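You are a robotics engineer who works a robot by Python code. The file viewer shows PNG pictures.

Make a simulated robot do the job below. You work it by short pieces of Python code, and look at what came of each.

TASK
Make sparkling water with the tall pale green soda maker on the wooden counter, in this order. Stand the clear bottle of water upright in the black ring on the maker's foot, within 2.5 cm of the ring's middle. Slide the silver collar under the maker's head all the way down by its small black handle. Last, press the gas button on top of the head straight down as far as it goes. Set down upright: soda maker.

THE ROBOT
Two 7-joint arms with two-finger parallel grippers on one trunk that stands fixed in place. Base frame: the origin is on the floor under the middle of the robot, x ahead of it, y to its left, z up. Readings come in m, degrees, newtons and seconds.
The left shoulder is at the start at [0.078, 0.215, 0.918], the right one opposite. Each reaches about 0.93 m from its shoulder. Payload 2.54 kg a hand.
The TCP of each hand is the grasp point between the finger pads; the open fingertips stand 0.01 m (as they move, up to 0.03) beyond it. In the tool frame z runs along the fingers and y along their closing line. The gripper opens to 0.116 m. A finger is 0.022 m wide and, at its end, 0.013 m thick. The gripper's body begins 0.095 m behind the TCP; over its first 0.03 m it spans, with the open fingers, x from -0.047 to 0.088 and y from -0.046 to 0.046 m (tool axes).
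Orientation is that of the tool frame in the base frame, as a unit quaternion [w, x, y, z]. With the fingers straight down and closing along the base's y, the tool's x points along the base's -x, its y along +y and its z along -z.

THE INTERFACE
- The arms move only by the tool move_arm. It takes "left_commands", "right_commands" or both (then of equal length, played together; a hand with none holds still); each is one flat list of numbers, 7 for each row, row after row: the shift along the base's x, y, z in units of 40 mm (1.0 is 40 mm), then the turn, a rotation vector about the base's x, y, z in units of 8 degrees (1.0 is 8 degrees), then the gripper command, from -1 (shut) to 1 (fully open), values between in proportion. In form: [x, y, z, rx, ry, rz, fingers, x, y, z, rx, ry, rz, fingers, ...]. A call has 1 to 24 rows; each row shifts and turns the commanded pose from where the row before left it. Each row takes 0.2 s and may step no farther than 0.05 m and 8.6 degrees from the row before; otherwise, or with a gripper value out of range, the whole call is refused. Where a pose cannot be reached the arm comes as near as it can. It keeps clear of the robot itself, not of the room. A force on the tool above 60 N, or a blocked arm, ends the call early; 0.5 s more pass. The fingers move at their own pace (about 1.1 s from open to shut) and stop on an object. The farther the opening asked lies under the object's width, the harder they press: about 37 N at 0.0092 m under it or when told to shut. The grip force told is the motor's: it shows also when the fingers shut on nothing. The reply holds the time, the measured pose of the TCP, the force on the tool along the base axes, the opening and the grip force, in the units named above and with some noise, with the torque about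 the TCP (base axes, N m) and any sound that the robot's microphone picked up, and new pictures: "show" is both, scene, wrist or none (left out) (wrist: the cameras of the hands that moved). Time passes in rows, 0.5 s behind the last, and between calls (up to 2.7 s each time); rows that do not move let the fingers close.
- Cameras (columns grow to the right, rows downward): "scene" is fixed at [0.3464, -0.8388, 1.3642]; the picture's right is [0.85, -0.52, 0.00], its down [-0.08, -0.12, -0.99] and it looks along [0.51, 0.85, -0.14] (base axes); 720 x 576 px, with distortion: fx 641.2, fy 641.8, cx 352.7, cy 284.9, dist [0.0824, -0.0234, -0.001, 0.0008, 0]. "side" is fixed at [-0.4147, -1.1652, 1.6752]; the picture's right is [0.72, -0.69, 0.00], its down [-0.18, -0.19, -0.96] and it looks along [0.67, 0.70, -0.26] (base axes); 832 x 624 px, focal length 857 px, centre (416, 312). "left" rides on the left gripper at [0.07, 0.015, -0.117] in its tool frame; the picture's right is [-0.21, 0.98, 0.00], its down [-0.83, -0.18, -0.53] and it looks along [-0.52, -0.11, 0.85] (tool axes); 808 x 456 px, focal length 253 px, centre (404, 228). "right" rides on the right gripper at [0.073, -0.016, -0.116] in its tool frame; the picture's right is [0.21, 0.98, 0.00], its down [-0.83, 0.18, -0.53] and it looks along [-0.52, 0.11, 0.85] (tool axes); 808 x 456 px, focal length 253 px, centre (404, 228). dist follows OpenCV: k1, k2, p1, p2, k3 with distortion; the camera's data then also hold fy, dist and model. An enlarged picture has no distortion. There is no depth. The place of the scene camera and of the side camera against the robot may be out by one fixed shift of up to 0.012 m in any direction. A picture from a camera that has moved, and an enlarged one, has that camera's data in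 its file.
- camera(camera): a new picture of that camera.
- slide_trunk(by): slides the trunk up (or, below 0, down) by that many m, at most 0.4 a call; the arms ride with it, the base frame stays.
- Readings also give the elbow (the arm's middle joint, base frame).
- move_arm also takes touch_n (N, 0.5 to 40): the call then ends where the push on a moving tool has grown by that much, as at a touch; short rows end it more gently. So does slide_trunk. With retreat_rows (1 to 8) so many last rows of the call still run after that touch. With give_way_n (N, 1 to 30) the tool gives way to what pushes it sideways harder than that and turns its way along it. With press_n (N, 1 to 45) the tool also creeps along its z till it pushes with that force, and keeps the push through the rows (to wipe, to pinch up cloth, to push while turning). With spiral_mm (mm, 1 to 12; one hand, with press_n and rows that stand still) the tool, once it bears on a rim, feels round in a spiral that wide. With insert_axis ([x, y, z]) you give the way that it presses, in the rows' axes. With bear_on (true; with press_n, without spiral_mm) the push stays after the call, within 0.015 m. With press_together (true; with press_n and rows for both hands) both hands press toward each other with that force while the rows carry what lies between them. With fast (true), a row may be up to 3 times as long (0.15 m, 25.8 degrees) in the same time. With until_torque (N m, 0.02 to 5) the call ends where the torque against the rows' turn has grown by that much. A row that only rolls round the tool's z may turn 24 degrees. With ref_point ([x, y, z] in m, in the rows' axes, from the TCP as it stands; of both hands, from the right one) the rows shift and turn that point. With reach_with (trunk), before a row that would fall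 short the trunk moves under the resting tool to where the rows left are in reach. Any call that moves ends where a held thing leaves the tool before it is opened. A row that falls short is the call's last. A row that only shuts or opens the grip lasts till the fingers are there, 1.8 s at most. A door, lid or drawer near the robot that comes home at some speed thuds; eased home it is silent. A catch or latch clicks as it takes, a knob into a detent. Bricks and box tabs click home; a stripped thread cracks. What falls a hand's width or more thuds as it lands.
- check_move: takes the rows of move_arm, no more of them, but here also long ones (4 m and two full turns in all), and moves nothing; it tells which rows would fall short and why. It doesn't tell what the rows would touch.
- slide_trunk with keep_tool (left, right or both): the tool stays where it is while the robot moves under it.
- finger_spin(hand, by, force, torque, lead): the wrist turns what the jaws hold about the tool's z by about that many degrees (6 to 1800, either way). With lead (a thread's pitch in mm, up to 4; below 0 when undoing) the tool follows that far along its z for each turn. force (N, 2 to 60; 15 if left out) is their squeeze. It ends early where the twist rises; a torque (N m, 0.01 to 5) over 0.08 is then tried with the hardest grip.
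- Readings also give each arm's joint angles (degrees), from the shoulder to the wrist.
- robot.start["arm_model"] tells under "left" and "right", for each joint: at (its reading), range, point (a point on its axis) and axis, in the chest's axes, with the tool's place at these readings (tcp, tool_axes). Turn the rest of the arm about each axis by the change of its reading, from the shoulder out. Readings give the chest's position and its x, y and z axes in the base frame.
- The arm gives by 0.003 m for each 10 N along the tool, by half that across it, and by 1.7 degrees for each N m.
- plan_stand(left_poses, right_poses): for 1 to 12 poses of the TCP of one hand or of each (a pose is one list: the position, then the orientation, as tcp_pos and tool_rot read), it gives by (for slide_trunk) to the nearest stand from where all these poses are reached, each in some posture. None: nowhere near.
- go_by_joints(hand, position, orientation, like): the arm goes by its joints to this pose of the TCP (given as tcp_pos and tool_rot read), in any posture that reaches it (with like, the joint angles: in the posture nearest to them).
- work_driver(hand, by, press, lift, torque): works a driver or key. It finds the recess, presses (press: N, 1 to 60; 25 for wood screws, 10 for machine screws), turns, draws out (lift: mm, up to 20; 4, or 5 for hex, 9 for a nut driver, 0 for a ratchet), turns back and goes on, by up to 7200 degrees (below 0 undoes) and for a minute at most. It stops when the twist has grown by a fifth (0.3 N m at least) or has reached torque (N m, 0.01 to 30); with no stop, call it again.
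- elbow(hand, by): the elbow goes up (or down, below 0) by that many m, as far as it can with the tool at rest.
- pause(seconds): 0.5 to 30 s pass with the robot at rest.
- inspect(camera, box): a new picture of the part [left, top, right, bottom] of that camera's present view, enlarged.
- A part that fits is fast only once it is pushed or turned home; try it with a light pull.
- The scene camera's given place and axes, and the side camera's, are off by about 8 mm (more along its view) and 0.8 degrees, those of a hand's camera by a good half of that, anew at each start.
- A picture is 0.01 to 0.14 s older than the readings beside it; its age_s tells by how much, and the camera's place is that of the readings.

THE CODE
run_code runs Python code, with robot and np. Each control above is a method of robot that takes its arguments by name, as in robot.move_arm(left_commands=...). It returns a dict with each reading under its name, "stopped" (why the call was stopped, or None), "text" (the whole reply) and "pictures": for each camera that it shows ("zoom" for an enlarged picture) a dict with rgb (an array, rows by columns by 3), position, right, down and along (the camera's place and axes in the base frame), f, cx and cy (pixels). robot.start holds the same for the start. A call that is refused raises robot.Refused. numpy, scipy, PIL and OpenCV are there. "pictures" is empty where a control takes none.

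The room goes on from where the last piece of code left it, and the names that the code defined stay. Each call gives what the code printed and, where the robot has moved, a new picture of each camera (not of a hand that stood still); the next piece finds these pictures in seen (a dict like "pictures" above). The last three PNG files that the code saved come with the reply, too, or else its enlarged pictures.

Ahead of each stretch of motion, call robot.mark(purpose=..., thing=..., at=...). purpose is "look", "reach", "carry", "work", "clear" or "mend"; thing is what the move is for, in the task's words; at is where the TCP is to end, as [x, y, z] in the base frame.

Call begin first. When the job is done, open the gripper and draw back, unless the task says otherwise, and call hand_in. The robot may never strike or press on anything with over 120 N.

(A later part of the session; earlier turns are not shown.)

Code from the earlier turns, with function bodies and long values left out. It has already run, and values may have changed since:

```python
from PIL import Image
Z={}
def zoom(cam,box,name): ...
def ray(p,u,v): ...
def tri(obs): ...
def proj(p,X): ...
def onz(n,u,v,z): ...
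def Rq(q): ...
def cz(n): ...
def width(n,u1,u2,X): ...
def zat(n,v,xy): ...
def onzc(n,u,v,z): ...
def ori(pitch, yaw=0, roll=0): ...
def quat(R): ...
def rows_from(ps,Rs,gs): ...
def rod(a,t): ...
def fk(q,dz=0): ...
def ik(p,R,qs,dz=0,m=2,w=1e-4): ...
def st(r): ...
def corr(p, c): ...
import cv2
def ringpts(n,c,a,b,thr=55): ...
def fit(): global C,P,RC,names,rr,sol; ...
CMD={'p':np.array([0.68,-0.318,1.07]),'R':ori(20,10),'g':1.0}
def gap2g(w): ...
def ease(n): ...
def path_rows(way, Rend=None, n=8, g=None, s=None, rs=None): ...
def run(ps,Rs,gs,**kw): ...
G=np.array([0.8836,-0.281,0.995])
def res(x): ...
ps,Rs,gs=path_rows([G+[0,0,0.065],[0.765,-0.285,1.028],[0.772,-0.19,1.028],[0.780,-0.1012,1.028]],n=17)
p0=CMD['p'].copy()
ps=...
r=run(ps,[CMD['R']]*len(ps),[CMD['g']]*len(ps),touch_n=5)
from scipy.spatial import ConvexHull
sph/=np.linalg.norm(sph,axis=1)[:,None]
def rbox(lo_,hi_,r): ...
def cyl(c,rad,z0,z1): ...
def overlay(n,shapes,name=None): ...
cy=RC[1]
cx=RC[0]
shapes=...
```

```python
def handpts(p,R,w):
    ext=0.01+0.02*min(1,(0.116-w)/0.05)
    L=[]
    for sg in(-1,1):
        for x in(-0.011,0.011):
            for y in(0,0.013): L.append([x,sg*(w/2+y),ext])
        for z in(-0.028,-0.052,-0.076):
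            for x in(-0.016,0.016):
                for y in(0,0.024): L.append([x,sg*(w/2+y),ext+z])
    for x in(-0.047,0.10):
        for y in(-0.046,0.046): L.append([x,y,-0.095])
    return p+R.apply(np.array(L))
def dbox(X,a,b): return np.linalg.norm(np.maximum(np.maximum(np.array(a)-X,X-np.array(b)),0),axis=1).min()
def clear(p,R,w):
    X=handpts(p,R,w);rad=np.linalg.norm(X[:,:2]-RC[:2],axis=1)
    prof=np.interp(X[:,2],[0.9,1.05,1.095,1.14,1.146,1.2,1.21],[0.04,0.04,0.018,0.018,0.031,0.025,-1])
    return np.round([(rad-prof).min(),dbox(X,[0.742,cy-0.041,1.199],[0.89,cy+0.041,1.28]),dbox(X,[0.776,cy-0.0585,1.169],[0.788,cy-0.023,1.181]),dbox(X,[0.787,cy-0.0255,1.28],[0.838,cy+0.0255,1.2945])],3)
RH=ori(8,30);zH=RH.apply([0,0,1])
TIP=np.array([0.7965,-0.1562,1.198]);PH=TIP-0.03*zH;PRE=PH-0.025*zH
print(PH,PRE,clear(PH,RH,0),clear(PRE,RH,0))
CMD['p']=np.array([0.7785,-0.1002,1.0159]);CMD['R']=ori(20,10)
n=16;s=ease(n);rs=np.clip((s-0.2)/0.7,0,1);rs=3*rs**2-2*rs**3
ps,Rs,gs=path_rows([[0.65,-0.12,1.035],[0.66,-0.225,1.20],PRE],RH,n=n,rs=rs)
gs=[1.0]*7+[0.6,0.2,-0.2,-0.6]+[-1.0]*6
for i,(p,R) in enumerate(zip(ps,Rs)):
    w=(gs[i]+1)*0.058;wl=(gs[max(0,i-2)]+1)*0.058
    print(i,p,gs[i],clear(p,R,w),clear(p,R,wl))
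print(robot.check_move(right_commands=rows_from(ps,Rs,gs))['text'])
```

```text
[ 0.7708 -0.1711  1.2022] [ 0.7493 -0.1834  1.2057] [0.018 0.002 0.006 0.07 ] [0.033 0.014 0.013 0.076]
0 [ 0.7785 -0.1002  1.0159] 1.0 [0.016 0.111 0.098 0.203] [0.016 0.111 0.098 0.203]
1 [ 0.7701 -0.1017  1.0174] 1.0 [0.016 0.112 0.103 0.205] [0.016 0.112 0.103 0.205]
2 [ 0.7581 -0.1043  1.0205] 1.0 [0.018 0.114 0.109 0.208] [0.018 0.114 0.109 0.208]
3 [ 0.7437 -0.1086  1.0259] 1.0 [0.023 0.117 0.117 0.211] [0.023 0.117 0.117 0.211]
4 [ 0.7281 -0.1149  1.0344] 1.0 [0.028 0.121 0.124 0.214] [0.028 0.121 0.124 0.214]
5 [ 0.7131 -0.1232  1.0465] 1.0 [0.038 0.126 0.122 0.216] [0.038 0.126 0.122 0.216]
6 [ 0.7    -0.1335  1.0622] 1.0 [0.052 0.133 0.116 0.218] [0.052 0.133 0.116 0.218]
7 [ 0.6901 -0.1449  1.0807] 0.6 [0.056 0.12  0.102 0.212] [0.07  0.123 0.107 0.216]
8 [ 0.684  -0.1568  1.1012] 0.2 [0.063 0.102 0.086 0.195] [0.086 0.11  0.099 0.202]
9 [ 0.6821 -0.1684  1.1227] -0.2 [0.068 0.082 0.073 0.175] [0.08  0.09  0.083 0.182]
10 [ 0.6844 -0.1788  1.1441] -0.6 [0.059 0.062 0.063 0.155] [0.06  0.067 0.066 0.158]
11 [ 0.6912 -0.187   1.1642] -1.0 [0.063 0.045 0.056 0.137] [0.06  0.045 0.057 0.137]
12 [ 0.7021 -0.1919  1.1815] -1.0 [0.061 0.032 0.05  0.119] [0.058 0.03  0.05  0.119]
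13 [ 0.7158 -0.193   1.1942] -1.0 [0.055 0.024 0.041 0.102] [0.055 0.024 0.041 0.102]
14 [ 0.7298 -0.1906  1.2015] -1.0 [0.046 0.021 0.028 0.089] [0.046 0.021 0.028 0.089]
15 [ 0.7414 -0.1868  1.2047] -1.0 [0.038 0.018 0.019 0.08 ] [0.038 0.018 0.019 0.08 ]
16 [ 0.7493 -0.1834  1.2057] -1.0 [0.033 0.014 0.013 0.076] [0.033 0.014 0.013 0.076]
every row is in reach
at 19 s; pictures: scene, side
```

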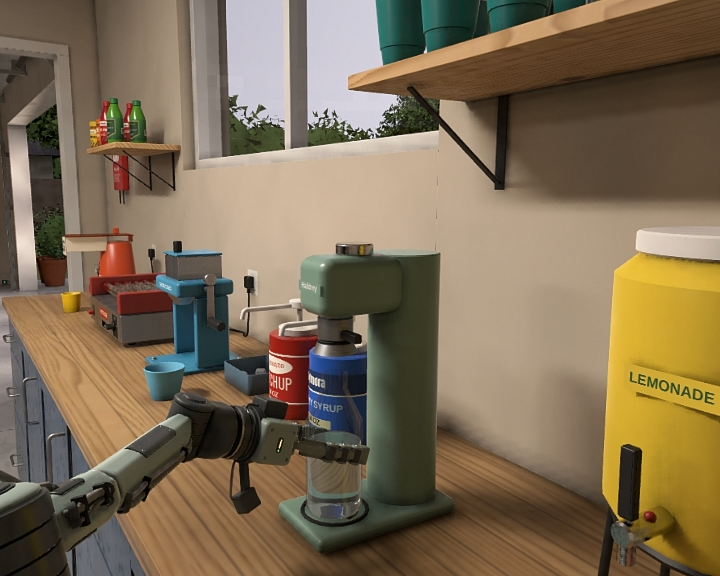

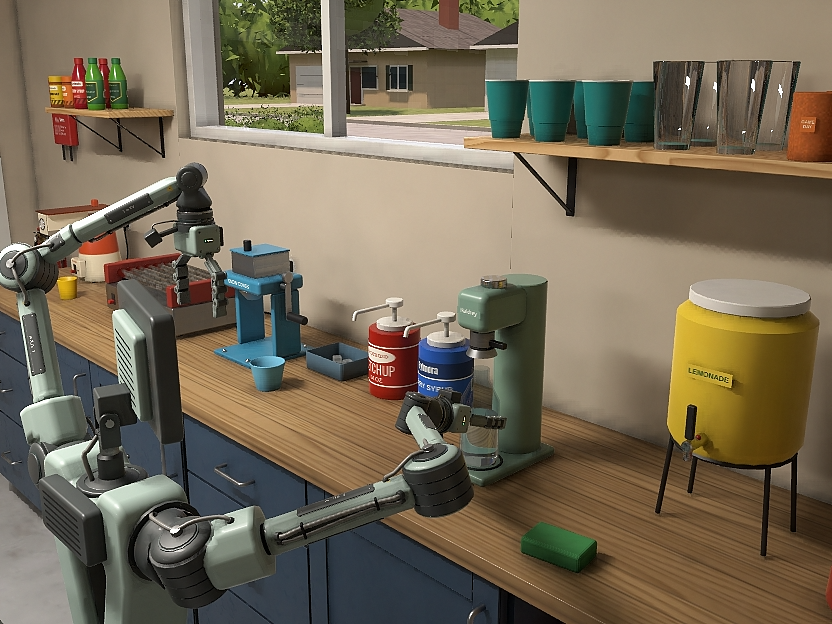

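```python
robot.mark(purpose='clear',thing='clear bottle of water',at=[float(x) for x in CMD['p']])
r=robot.move_arm(right_commands=[0,0,0,0,0,0,1.0]);st(r);CMD['g']=1.0
if r['right_finger_gap']>0.108:
    robot.mark(purpose='reach',thing='small black handle of the silver collar',at=[float(x) for x in PH])
    r=run(ps,Rs,gs)
    zoom('scene',[250,270,400,390],'s7');zoom('side',[430,290,550,380],'d7');zoom('right',[300,110,540,270],'r7')
```

```text
stopped: None | t 19.9
   right_tcp_pos [0.7772, -0.0998, 1.0162]
   right_tool_rot [0.572, -0.072, 0.816, 0.05]
   right_ft_force [0.2, -0.5, 0.5]
   right_wrist_torque [-0.01, -0.01, -0.01]
   right_finger_gap 0.1163
   right_gripper_force 0.1
   right_joint angles [110.4, 36.3, -108.3, 95.8, -143.6, 46.2, -99.2]
   right_elbow [0.3539, -0.4083, 1.1337]
   chest position [0.0483, -0.0006, 1.0372]
stopped: None | t 23.6
   right_tcp_pos [0.7487, -0.1834, 1.2061]
   right_tool_rot [0.634, -0.194, 0.729, 0.172]
   right_ft_force [1.2, 0.2, 0.4]
   right_wrist_torque [-0.01, -0.01, 0.0]
   right_finger_gap 0.0
   right_gripper_force 31.3
   right_joint angles [126.4, 52.3, -108.7, 89.6, -85.6, 19.6, -162.7]
   right_elbow [0.2635, -0.4815, 1.1684]
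   chest position [0.0488, -0.0016, 1.037]
s7 (579, 720, 3) {'position': array([ 0.3464, -0.8388,  1.3642]), 'right': array([ 0.8547, -0.5191,  0.    ]), 'down': array([-0.0751, -0.1237, -0.9895]), 'along': array([ 0.5137,  0.8457, -0.1447]), 'f': 3082.2, 'cx': 492.8, 'cy': 73.1, 'age_s': 0.032}
d7 (624, 832, 3) {'position': array([-0.4147, -1.1652,  1.6752]), 'right': array([ 0.7232, -0.6907,  0.    ]), 'down': array([-0.1821, -0.1906, -0.9646]), 'along': array([ 0.6662,  0.6976, -0.2636]), 'f': 5943.3, 'cx': -97.1, 'cy': 152.5, 'age_s': 0.035}
r7 (456, 808, 3) {'position': array([ 0.647 , -0.2594,  1.149 ]), 'right': array([-0.5145,  0.8319, -0.2077]), 'down': array([-0.4487, -0.0546,  0.892 ]), 'along': array([0.7308, 0.5522, 0.4014]), 'f': 720.9, 'cx': 358.4, 'cy': 336.3, 'age_s': 0.054}
at 24 s; pictures: scene, right, side, s7.png, d7.png, r7.png
```

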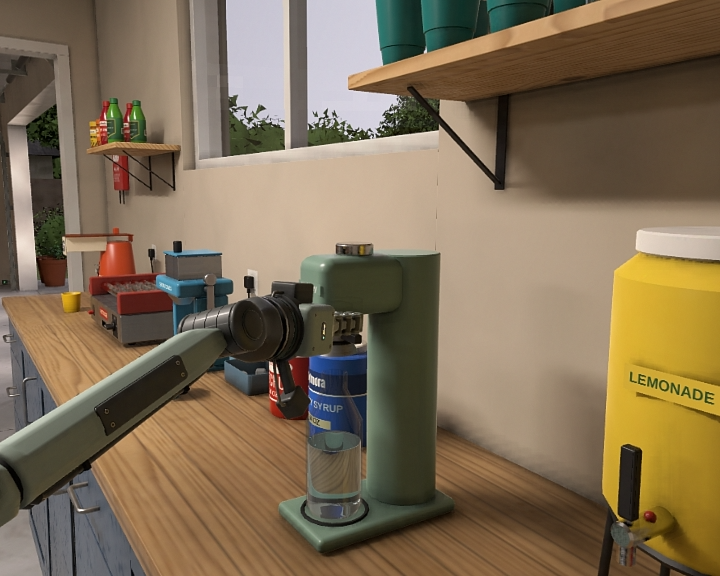

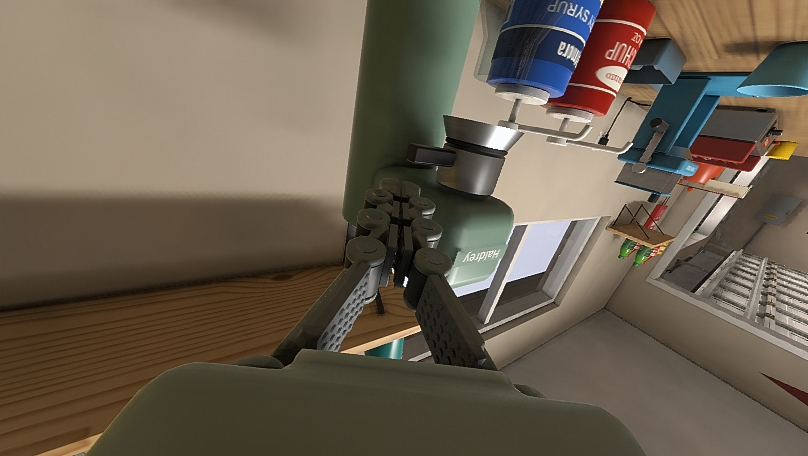

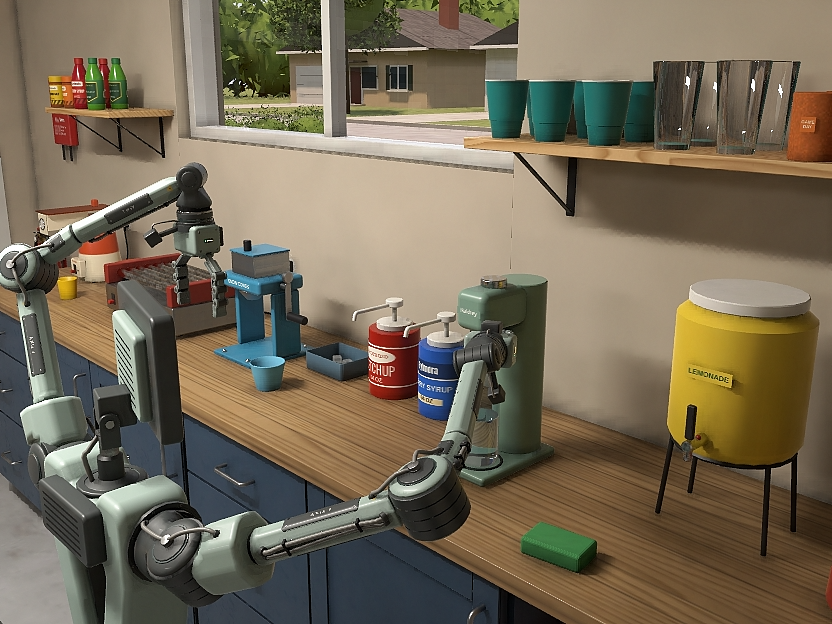

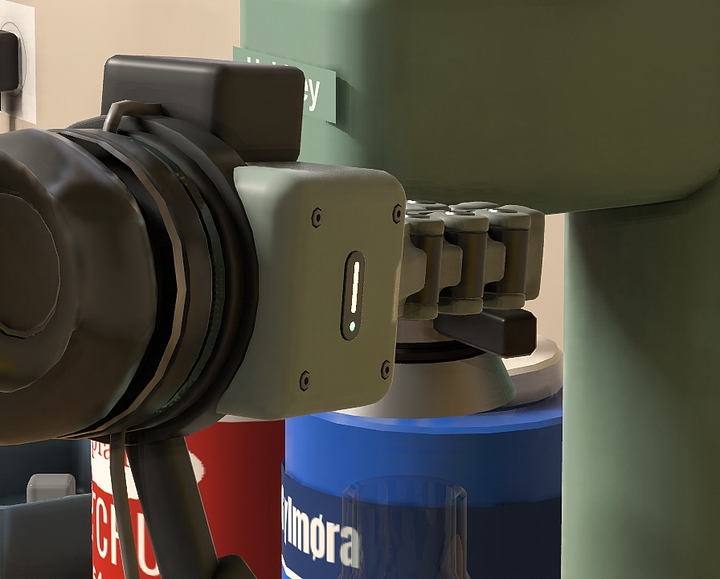

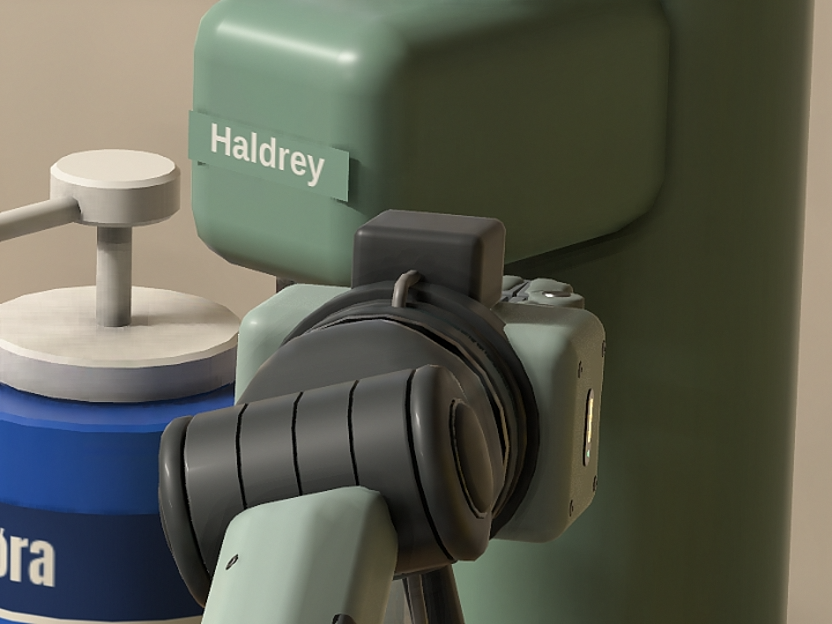

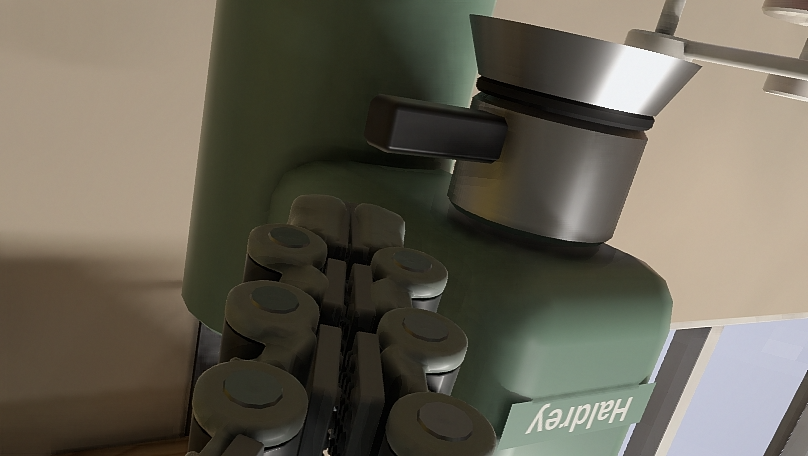

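```python
T7=np.array(r['right_tcp_pos']);R7=Rq(r['right_tool_rot'])
def tipbox(p,R,ext): return p+R.apply(np.array([[x,y,z] for x in(-0.011,0.011) for y in(-0.013,0.013) for z in(ext-0.02,ext)]))
HEAD=rbox([0.743,cy-0.040,1.200],[0.885,cy+0.040,1.279],0.016)
HND=rbox([cx-0.006,cy-0.0585,1.169],[cx+0.006,cy-0.023,1.181],0.002)
for n in('r7','s7'):
    overlay(n,[(HEAD,(255,0,0)),(HND,(0,255,255)),(tipbox(T7,R7,0.03),(255,255,0)),(tipbox(T7,R7,0.024),(0,255,0)),(tipbox(PH,RH,0.03),(255,0,255))])
```

```text
at 24 s; pictures: ov_r7.png, ov_s7.png
```

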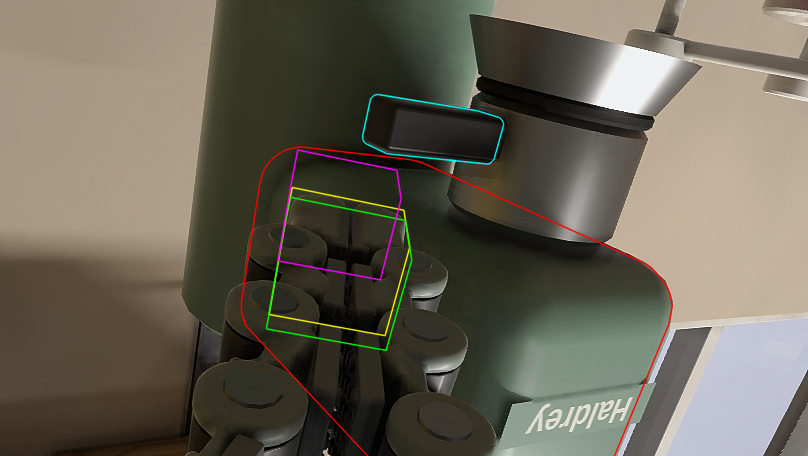

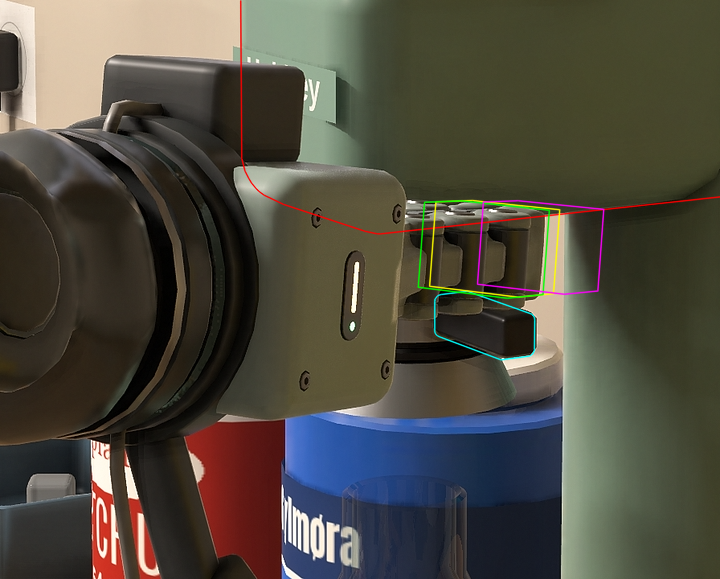

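```python
TIP=np.array([0.796,-0.155,1.1965]);PH=TIP-0.026*zH
robot.mark(purpose='reach',thing='small black handle of the silver collar',at=[float(x) for x in PH])
ps,Rs,gs=path_rows([PH],n=4)
r=run(ps,Rs,gs,touch_n=6)
if r['stopped'] is None:
    zoom('right',[300,110,540,270],'r8')
    d=np.cumsum([0,0.003,0.003]+[0.005]*5+[0.0025]*13)
    ps=[PH-[0,0,x] for x in d]
    robot.mark(purpose='work',thing='silver collar, by its small black handle',at=[float(x) for x in PH-[0,0,0.047]])
    r=run(ps,[RH]*len(ps),[-1.0]*len(ps),touch_n=20);print(r['text'][-400:])
    zoom('scene',[270,290,420,410],'s9');zoom('right',[300,110,540,270],'r9')
```

```text
stopped: None | t 25.2
   right_tcp_pos [0.7733, -0.1666, 1.2012]
   right_tool_rot [0.634, -0.193, 0.729, 0.171]
   right_ft_force [-0.1, 0.6, 0.0]
   right_wrist_torque [-0.02, 0.02, 0.0]
   right_finger_gap 0.0
   right_gripper_force 30.7
   right_joint angles [124.7, 47.6, -109.6, 85.0, -85.0, 17.5, -162.6]
   right_elbow [0.2869, -0.46, 1.1711]
   chest position [0.0489, -0.0015, 1.0372]
r8 (456, 808, 3) {'position': array([ 0.6722, -0.2425,  1.1446]), 'right': array([-0.5146,  0.8318, -0.2082]), 'down': array([-0.4485, -0.0542,  0.8922]), 'along': array([0.7307, 0.5525, 0.4009]), 'f': 720.9, 'cx': 358.4, 'cy': 336.3, 'age_s': 0.023}
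stopped: None | t 29.4
   right_tcp_pos [0.7704, -0.1693, 1.151]
   right_tool_rot [0.645, -0.194, 0.719, 0.172]
   right_ft_force [0.9, -0.3, 16.9]
   right_wrist_torque [0.27, -0.29, -0.05]
   right_finger_gap 0.0
   right_gripper_force 31.2
   right_joint angles [121.0, 50.0, -112.3, 89.6, -104.3, 10.6, -146.2]
   right_elbow [0.2861, -0.4694, 1.157]
   chest position [0.0464, -0.0, 1.0384]
27, -0.29, -0.05]
right_finger_gap: 0.0
right_gripper_force: 31.2
right_joint angles: [121.0, 50.0, -112.3, 89.6, -104.3, 10.6, -146.2]
right_elbow: [0.2861, -0.4694, 1.157]
right joints allow a turn about the tool's z of: [340.0, -90.0]
trunk travel left (down, up): [-0.274, 0.015]
chest position: [0.0464, -0.0, 1.0384]
chest axes: [[1.0, 0.0, 0.0022], [0.0, 1.0, -0.0004], [-0.0022, 0.0004, 1.0]]
s9 (579, 720, 3) {'position': array([ 0.3464, -0.8388,  1.3642]), 'right': array([ 0.8547, -0.5191,  0.    ]), 'down': array([-0.0751, -0.1237, -0.9895]), 'along': array([ 0.5137,  0.8457, -0.1447]), 'f': 3082.2, 'cx': 396.9, 'cy': -22.7, 'age_s': 0.034}
r9 (456, 808, 3) {'position': array([ 0.6721, -0.2439,  1.0914]), 'right': array([-0.511 ,  0.8321, -0.2156]), 'down': array([-0.4726, -0.0625,  0.8791]), 'along': array([0.718 , 0.5511, 0.4252]), 'f': 720.9, 'cx': 358.4, 'cy': 336.3, 'age_s': 0.023}
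at 29 s; pictures: scene, right, side, r8.png, s9.png, r9.png
```

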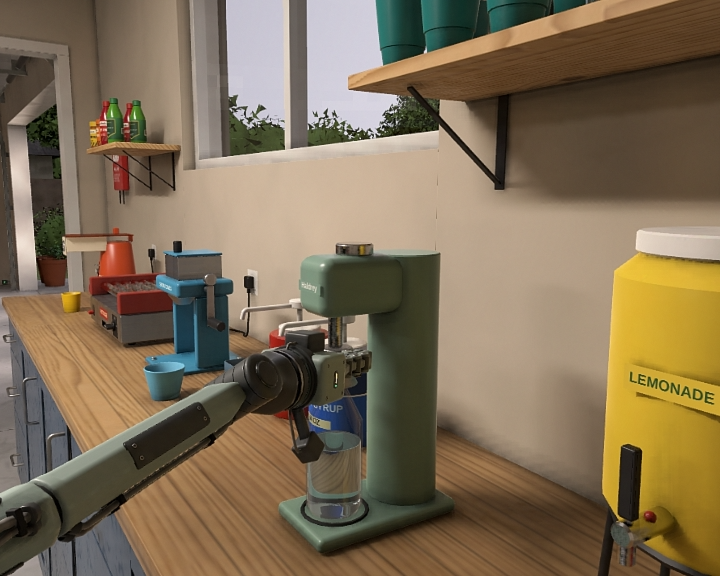

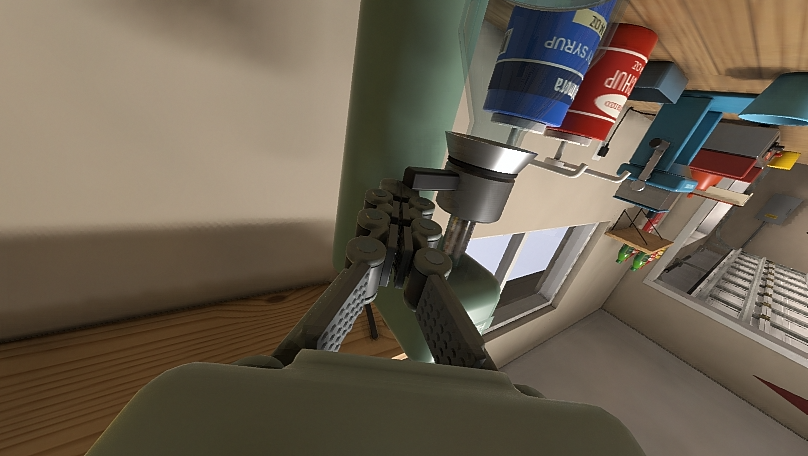

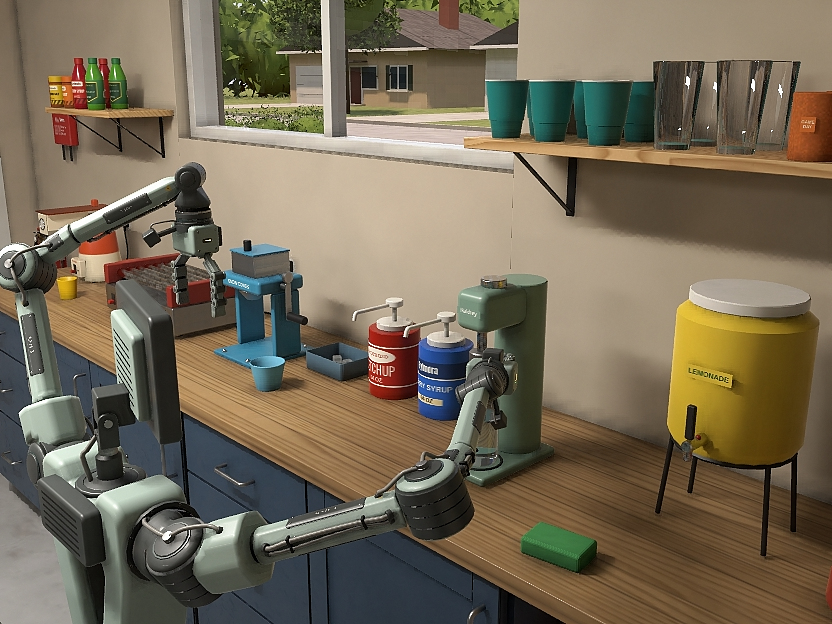

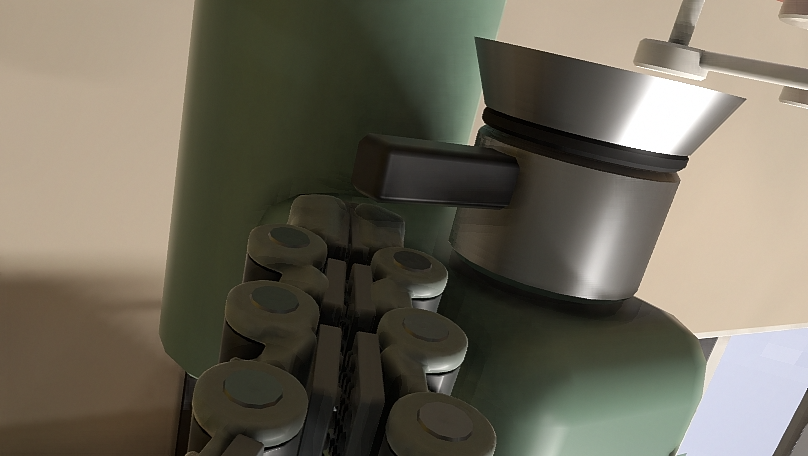

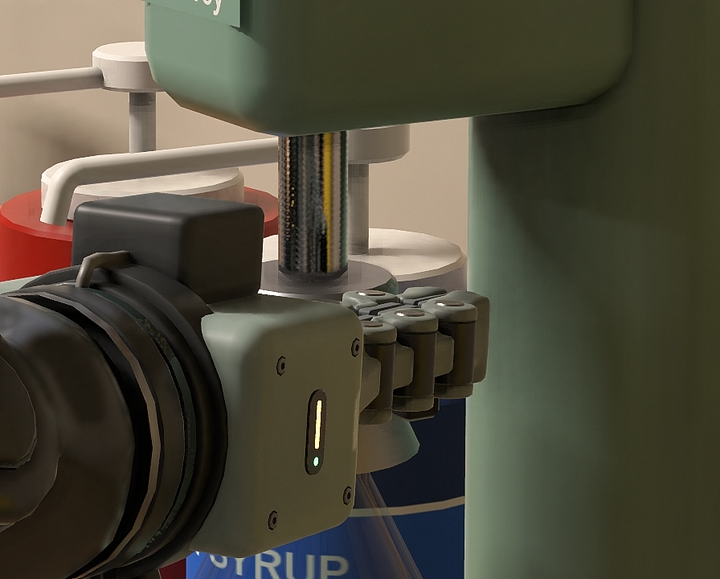

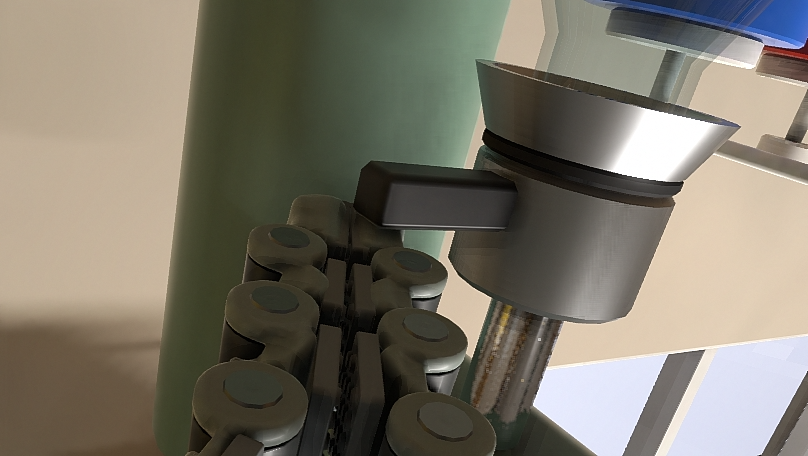

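```python
robot.mark(purpose='work',thing='silver collar, by its small black handle',at=[0.771,-0.169,1.149])
p0=CMD['p'].copy()
ps=[p0-[0,0,x] for x in(0,0.002,0.004,0.006)]
r=run(ps,[RH]*4,[-1.0]*4,touch_n=12);print([l for l in r['text'].split('\n') if 'sound' in l or 'click' in l])
zoom('scene',[270,290,420,410],'s10');zoom('right',[300,110,540,270],'r10')
a=Z['s9']['rgb'].astype(np.float32).mean(2);b=Z['s10']['rgb'].astype(np.float32).mean(2)
for nm,(x0,y0,x1,y1) in {'collar top':(266,250,395,292),'flare':(372,425,430,478),'head':(480,60,640,130)}.items():
    m=cv2.matchTemplate(b[y0-12:y1+12,x0-6:x1+6],a[y0:y1,x0:x1],cv2.TM_CCOEFF_NORMED);iy,ix=np.unravel_index(m.argmax(),m.shape);print(nm,ix-6,iy-12,m.max())
```

```text
stopped: None | t 30.2
   right_tcp_pos [0.7702, -0.1694, 1.1506]
   right_tool_rot [0.648, -0.195, 0.716, 0.174]
   right_ft_force [3.1, 0.2, 23.2]
   right_wrist_torque [0.27, -0.45, -0.09]
   right_finger_gap 0.0
   right_gripper_force 31.0
   right_joint angles [120.0, 50.3, -111.3, 89.7, -106.9, 10.4, -144.4]
   right_elbow [0.2886, -0.4746, 1.1509]
   chest position [0.046, 0.0002, 1.0385]
[]
s10 (579, 720, 3) {'position': array([ 0.3464, -0.8388,  1.3642]), 'right': array([ 0.8547, -0.5191,  0.    ]), 'down': array([-0.0751, -0.1237, -0.9895]), 'along': array([ 0.5137,  0.8457, -0.1447]), 'f': 3082.2, 'cx': 396.9, 'cy': -22.7, 'age_s': 0.037}
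r10 (456, 808, 3) {'position': array([ 0.6727, -0.2448,  1.0892]), 'right': array([-0.5091,  0.8326, -0.2181]), 'down': array([-0.4819, -0.0658,  0.8737]), 'along': array([0.7132, 0.5498, 0.4348]), 'f': 720.9, 'cx': 358.4, 'cy': 336.3, 'age_s': 0.026}
collar top 0 0 0.9893935
flare 0 0 0.9908164
head 0 0 0.99475944
at 30 s; pictures: scene, side, s10.png, r10.png
```

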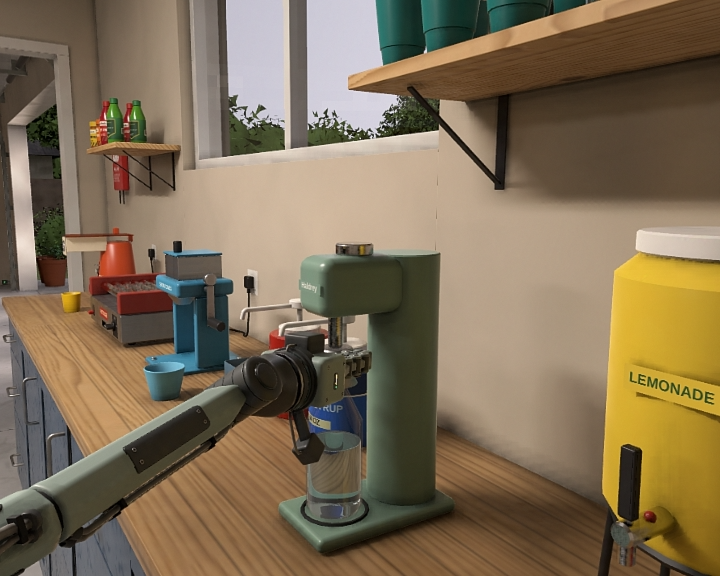

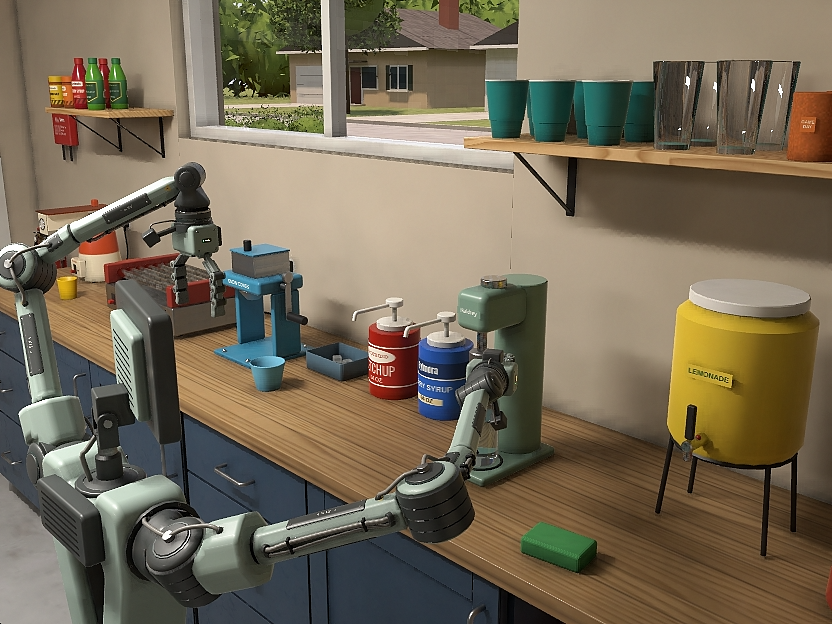

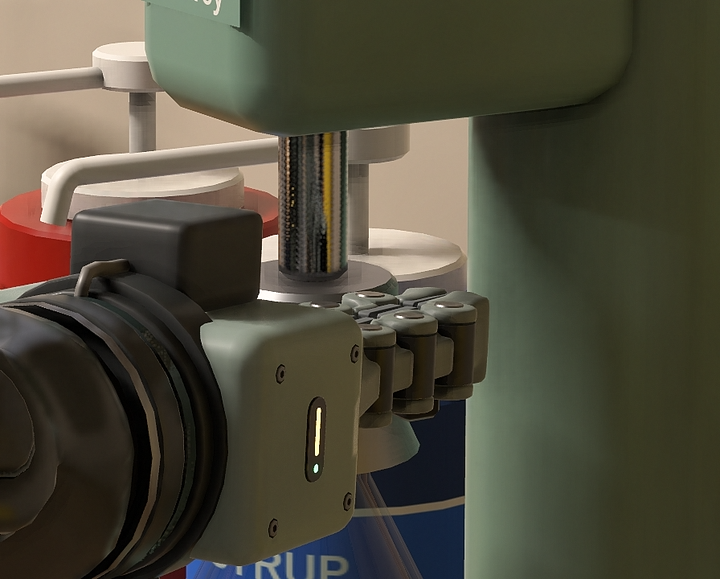

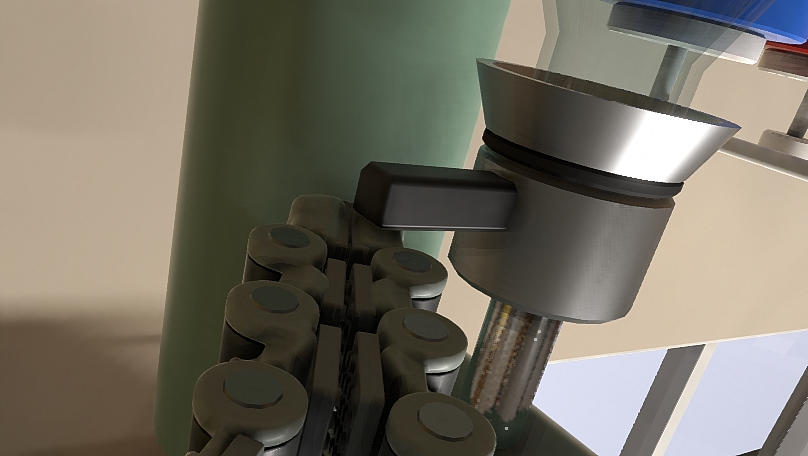

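```python
def handpts(p,R,w):
    ext=0.027;L=[]
    for sg in(-1,1):
        for x in(-0.011,0.011):
            for y in(0,0.013): L.append([x,sg*(w/2+y),ext])
        for z in(-0.02,-0.036,-0.052,-0.076):
            for x in(-0.016,0.016):
                for y in(0,0.024): L.append([x,sg*(w/2+y),ext+z])
    for x in np.linspace(-0.047,0.10,6):
        for y in np.linspace(-0.046,0.046,5): L.append([x,y,-0.095])
    return p+R.apply(np.array(L))
def clear(p,R,w=0):
    X=handpts(p,R,w)
    return np.round([dbox(X,[0.742,cy-0.041,1.199],[0.89,cy+0.041,1.28]),dbox(X,[0.776,cy-0.0585,1.124],[0.788,cy-0.023,1.136]),dbox(X,[0.787,cy-0.0255,1.28],[0.838,cy+0.0255,1.2945])],3)
RB=ori(33,10)
CONT=np.array([0.8145,cy,1.294]);PB=CONT-RB.apply([0.010,0,0.024]);HOV=PB+[0,0,0.009];print(PB)
start=CMD['p'].copy();up=start+[0,0,0.026]
save=dict(CMD);CMD['p']=up
n=14;s=ease(n);rs=np.clip((s-0.15)/0.75,0,1)
ps,Rs,gs=path_rows([[0.755,-0.20,1.19],[0.74,-0.225,1.36],[0.79,-0.11,1.375],HOV],RB,n=n,rs=rs)
CMD.update(save)
psU=[start,start+[0,0,0.011],start+[0,0,0.020]]+ps;RsU=[RH]*3+Rs;gsU=[-1.0]*len(psU)
for p,R in zip(psU,RsU):print(p,clear(p,R))
print(robot.check_move(right_commands=rows_from(psU+[PB-[0,0,0.045]],RsU+[RB],gsU+[-1.0]))['text'])
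print(ik(HOV,RB,np.array([130,20,-110,50,-80,50,-150.]),0.12))
print(np.abs(np.diff(np.array(psU),axis=0)).max())
```

```text
[ 0.8    -0.1039  1.3155]
[ 0.7737 -0.1679  1.1306] [0.052 0.004 0.137]
[ 0.7737 -0.1679  1.1416] [0.041 0.001 0.126]
[ 0.7737 -0.1679  1.1506] [0.032 0.001 0.117]
[ 0.7737 -0.1679  1.1566] [0.027 0.006 0.111]
[ 0.7706 -0.1732  1.1636] [0.021 0.013 0.106]
[ 0.767  -0.1792  1.1756] [0.014 0.025 0.097]
[ 0.7636 -0.1848  1.1921] [0.017 0.041 0.085]
[ 0.7607 -0.189   1.2123] [0.021 0.061 0.071]
[ 0.7588 -0.1912  1.2352] [0.023 0.083 0.057]
[ 0.7583 -0.1905  1.2598] [0.022 0.106 0.044]
[ 0.7594 -0.1863  1.2849] [0.021 0.13  0.037]
[ 0.7625 -0.1778  1.3086] [0.017 0.152 0.033]
[ 0.768  -0.1648  1.3287] [0.028 0.171 0.024]
[ 0.7756 -0.1479  1.3423] [0.04  0.184 0.026]
[ 0.7844 -0.1297  1.347 ] [0.044 0.188 0.029]
[ 0.7924 -0.1147  1.3426] [0.039 0.184 0.024]
[ 0.7977 -0.1064  1.3331] [0.029 0.176 0.015]
[ 0.8    -0.1039  1.3245] [0.021 0.168 0.006]
every row is in reach
(array([ 132.2254,    8.1272, -105.4623,   31.1145,  -73.9941,   65.6783,
       -165.2269]), np.float64(1.4393249745591e-07))
0.02502594751739773
at 30 s; pictures: scene, side
```

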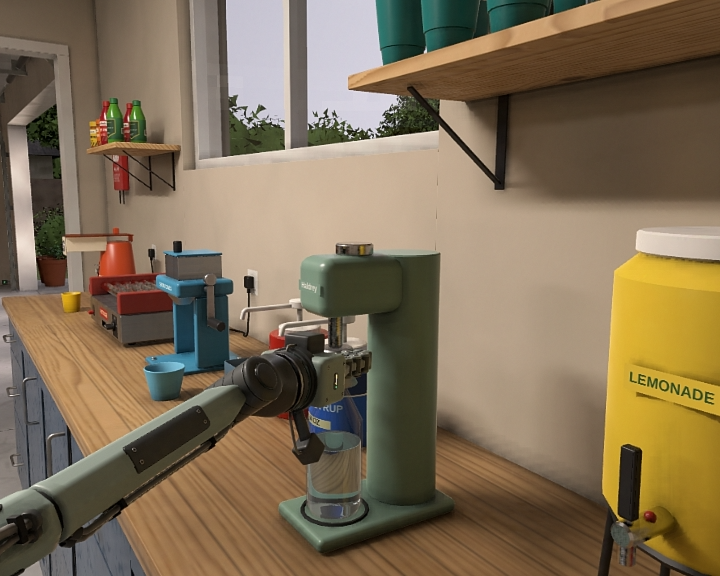

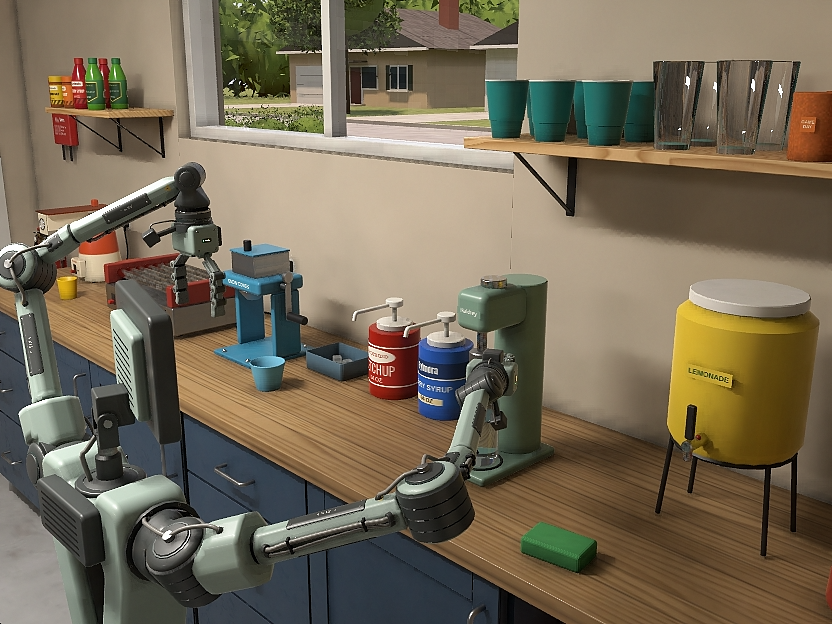

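```python
RB=ori(30,10)
PB=CONT-RB.apply([0.010,0,0.024]);HOV=PB+[0,0,0.009]
save=dict(CMD);CMD['p']=up
ps,Rs,gs=path_rows([[0.755,-0.20,1.19],[0.74,-0.225,1.355],[0.79,-0.11,1.36],HOV],RB,n=n,rs=rs)
CMD.update(save)
psU=[start,start+[0,0,0.011],start+[0,0,0.020]]+ps;RsU=[RH]*3+Rs;gsU=[-1.0]*len(psU)
print(np.array([clear(p,R) for p,R in zip(psU,RsU)])[4:].min(0))
robot.mark(purpose='reach',thing='gas button',at=[float(x) for x in HOV])
r=run(psU,RsU,gsU)
zoom('scene',[290,200,410,296],'s11');zoom('scene',[270,300,420,450],'s11c');zoom('right',[300,110,540,270],'r11')
```

```text
[0.014 0.013 0.006]
stopped: None | t 34.1
   right_tcp_pos [0.7961, -0.1037, 1.323]
   right_tool_rot [0.499, -0.074, 0.862, 0.046]
   right_ft_force [0.1, 0.3, -0.5]
   right_wrist_torque [0.03, -0.01, 0.02]
   right_finger_gap 0.0
   right_gripper_force 31.1
   right_joint angles [134.4, 12.1, -109.6, 40.1, -73.4, 60.0, -160.0]
   right_elbow [0.3303, -0.2699, 1.2724]
   chest position [0.0491, 0.0011, 1.0363]
s11 (579, 720, 3) {'position': array([ 0.3464, -0.8388,  1.3642]), 'right': array([ 0.8547, -0.5191,  0.    ]), 'down': array([-0.0751, -0.1237, -0.9895]), 'along': array([ 0.5137,  0.8457, -0.1447]), 'f': 3849.7, 'cx': 376.3, 'cy': 510.0, 'age_s': 0.038}
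s11c (579, 720, 3) {'position': array([ 0.3464, -0.8388,  1.3642]), 'right': array([ 0.8547, -0.5191,  0.    ]), 'down': array([-0.0751, -0.1237, -0.9895]), 'along': array([ 0.5137,  0.8457, -0.1447]), 'f': 2487.5, 'cx': 389.7, 'cy': -58.5, 'age_s': 0.038}
r11 (456, 808, 3) {'position': array([ 0.6645, -0.1426,  1.3177]), 'right': array([-0.2726,  0.9451, -0.1799]), 'down': array([-0.0794,  0.1642,  0.9832]), 'along': array([0.9589, 0.2823, 0.0303]), 'f': 720.9, 'cx': 358.4, 'cy': 336.3, 'age_s': 0.027}
at 34 s; pictures: scene, right, side, s11.png, s11c.png, r11.png
```

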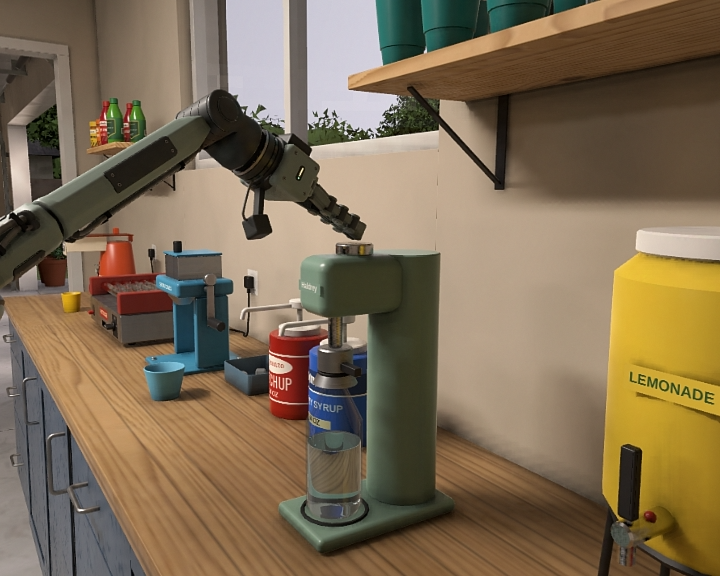

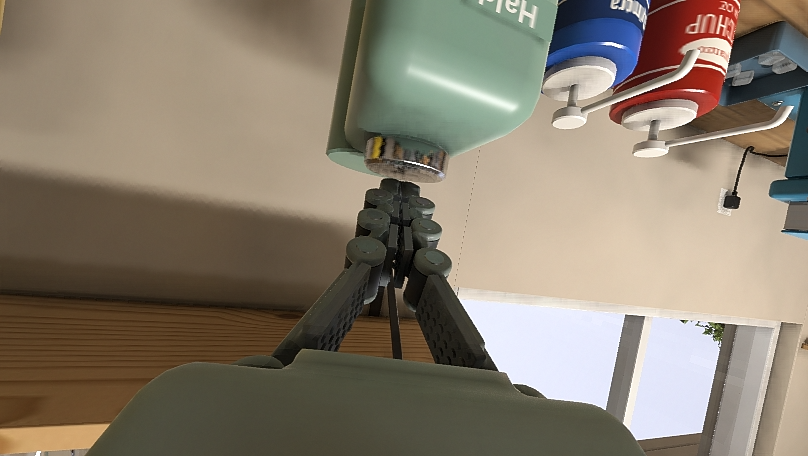

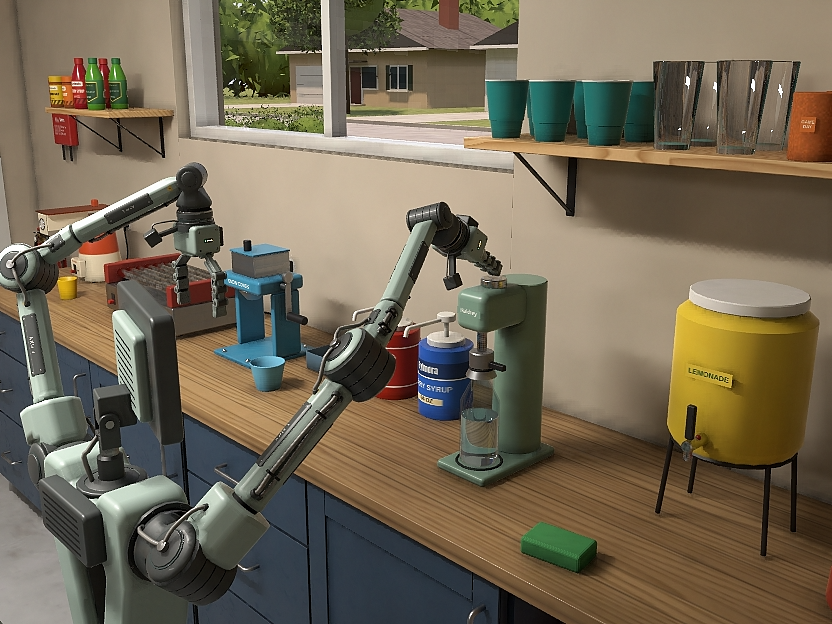

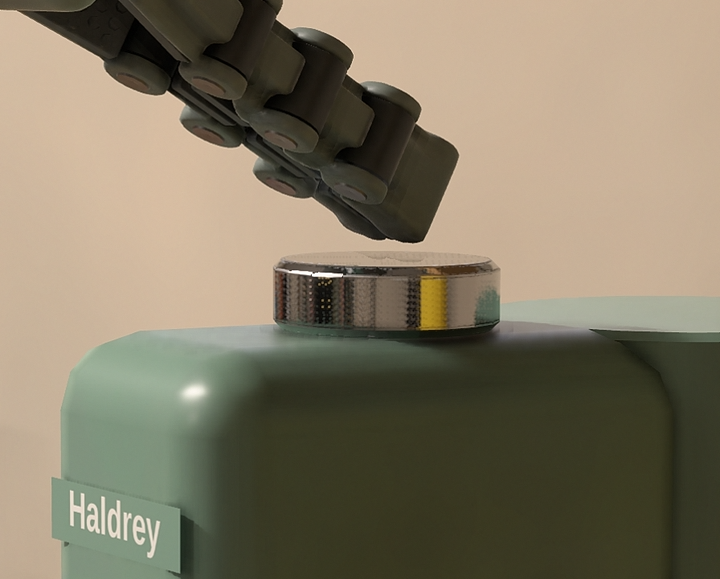

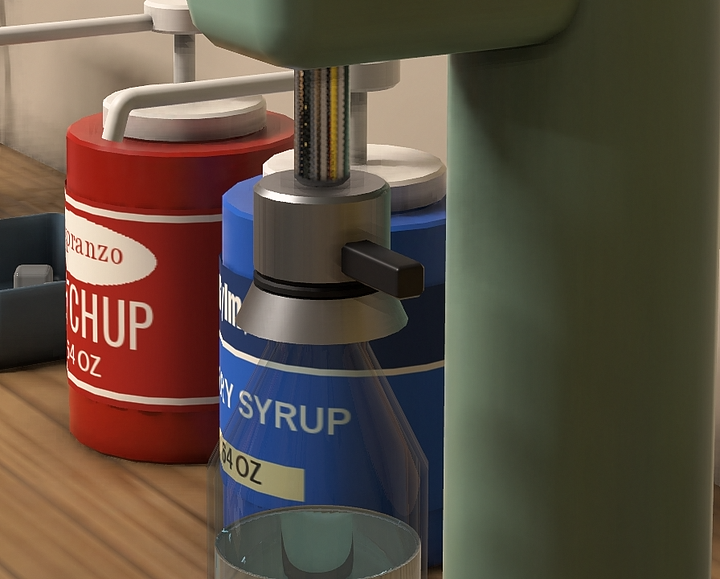

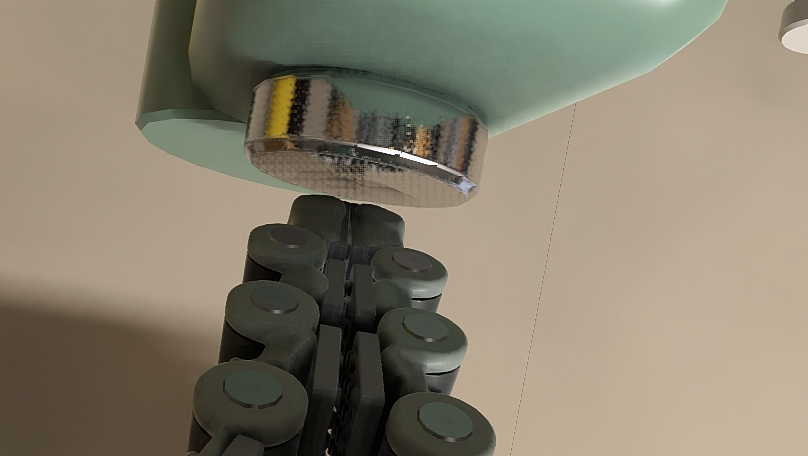

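```python
robot.mark(purpose='work',thing='gas button',at=[0.797,-0.104,1.304])
p0=CMD['p'].copy()
d=np.cumsum([0]+[0.004]*4+[0.003]*10)
ps=[p0-[0,0,x] for x in d]
r=run(ps,[RB]*len(ps),[-1.0]*len(ps),touch_n=25);print(r['text'][:120],'...',r['text'][-300:])
zoom('scene',[290,200,410,296],'s12');zoom('right',[300,110,540,270],'r12');zoom('scene',[270,400,420,540],'s12b')
```

```text
stopped: stopped in row 11 (right hand): the force on the tool changed by as much as was asked; the commanded pose now lies on the row's line, as far along as the tool got | t 36.8
   right_tcp_pos [0.7955, -0.1036, 1.3113]
   right_tool_rot [0.527, -0.076, 0.845, 0.049]
   right_ft_force [-1.6, 0.3, 5.3]
   right_wrist_torque [0.02, -0.07, 0.01]
   right_finger_gap 0.0
   right_gripper_force 31.3
   right_joint angles [136.0, 16.9, -112.7, 51.3, -76.8, 52.8, -153.1]
   right_elbow [0.32, -0.2982, 1.2758]
   chest position [0.0478, -0.0, 1.0393]
clock: 36.8
left_tcp_pos: [0.3549, 0.2159, 1.2644]
left_tool_rot: [0.003, 0.0, 1.0, -0.002]
left_ft_force: [0.5, -0.4, - ...  [-0.274, 0.015]
chest position: [0.0478, -0.0, 1.0393]
chest axes: [[1.0, 0.0, 0.001], [0.0, 1.0, 0.0], [-0.001, 0.0, 1.0]]
heard: click
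stopped in row 11 (right hand): the force on the tool changed by as much as was asked; the commanded pose now lies on the row's line, as far along as the tool got
s12 (579, 720, 3) {'position': array([ 0.3464, -0.8388,  1.3642]), 'right': array([ 0.8547, -0.5191,  0.    ]), 'down': array([-0.0751, -0.1237, -0.9895]), 'along': array([ 0.5137,  0.8457, -0.1447]), 'f': 3849.7, 'cx': 376.3, 'cy': 510.0, 'age_s': 0.045}
r12 (456, 808, 3) {'position': array([ 0.6642, -0.1445,  1.2974]), 'right': array([-0.2676,  0.9447, -0.1895]), 'down': array([-0.1441,  0.1552,  0.9773]), 'along': array([0.9527, 0.2888, 0.0946]), 'f': 720.9, 'cx': 358.4, 'cy': 336.3, 'age_s': 0.034}
s12b (579, 720, 3) {'position': array([ 0.3464, -0.8388,  1.3642]), 'right': array([ 0.8547, -0.5191,  0.    ]), 'down': array([-0.0751, -0.1237, -0.9895]), 'along': array([ 0.5137,  0.8457, -0.1447]), 'f': 2698.6, 'cx': 392.3, 'cy': -482.5, 'age_s': 0.045}
at 37 s; pictures: scene, right, side, s12.png, r12.png, s12b.png
```

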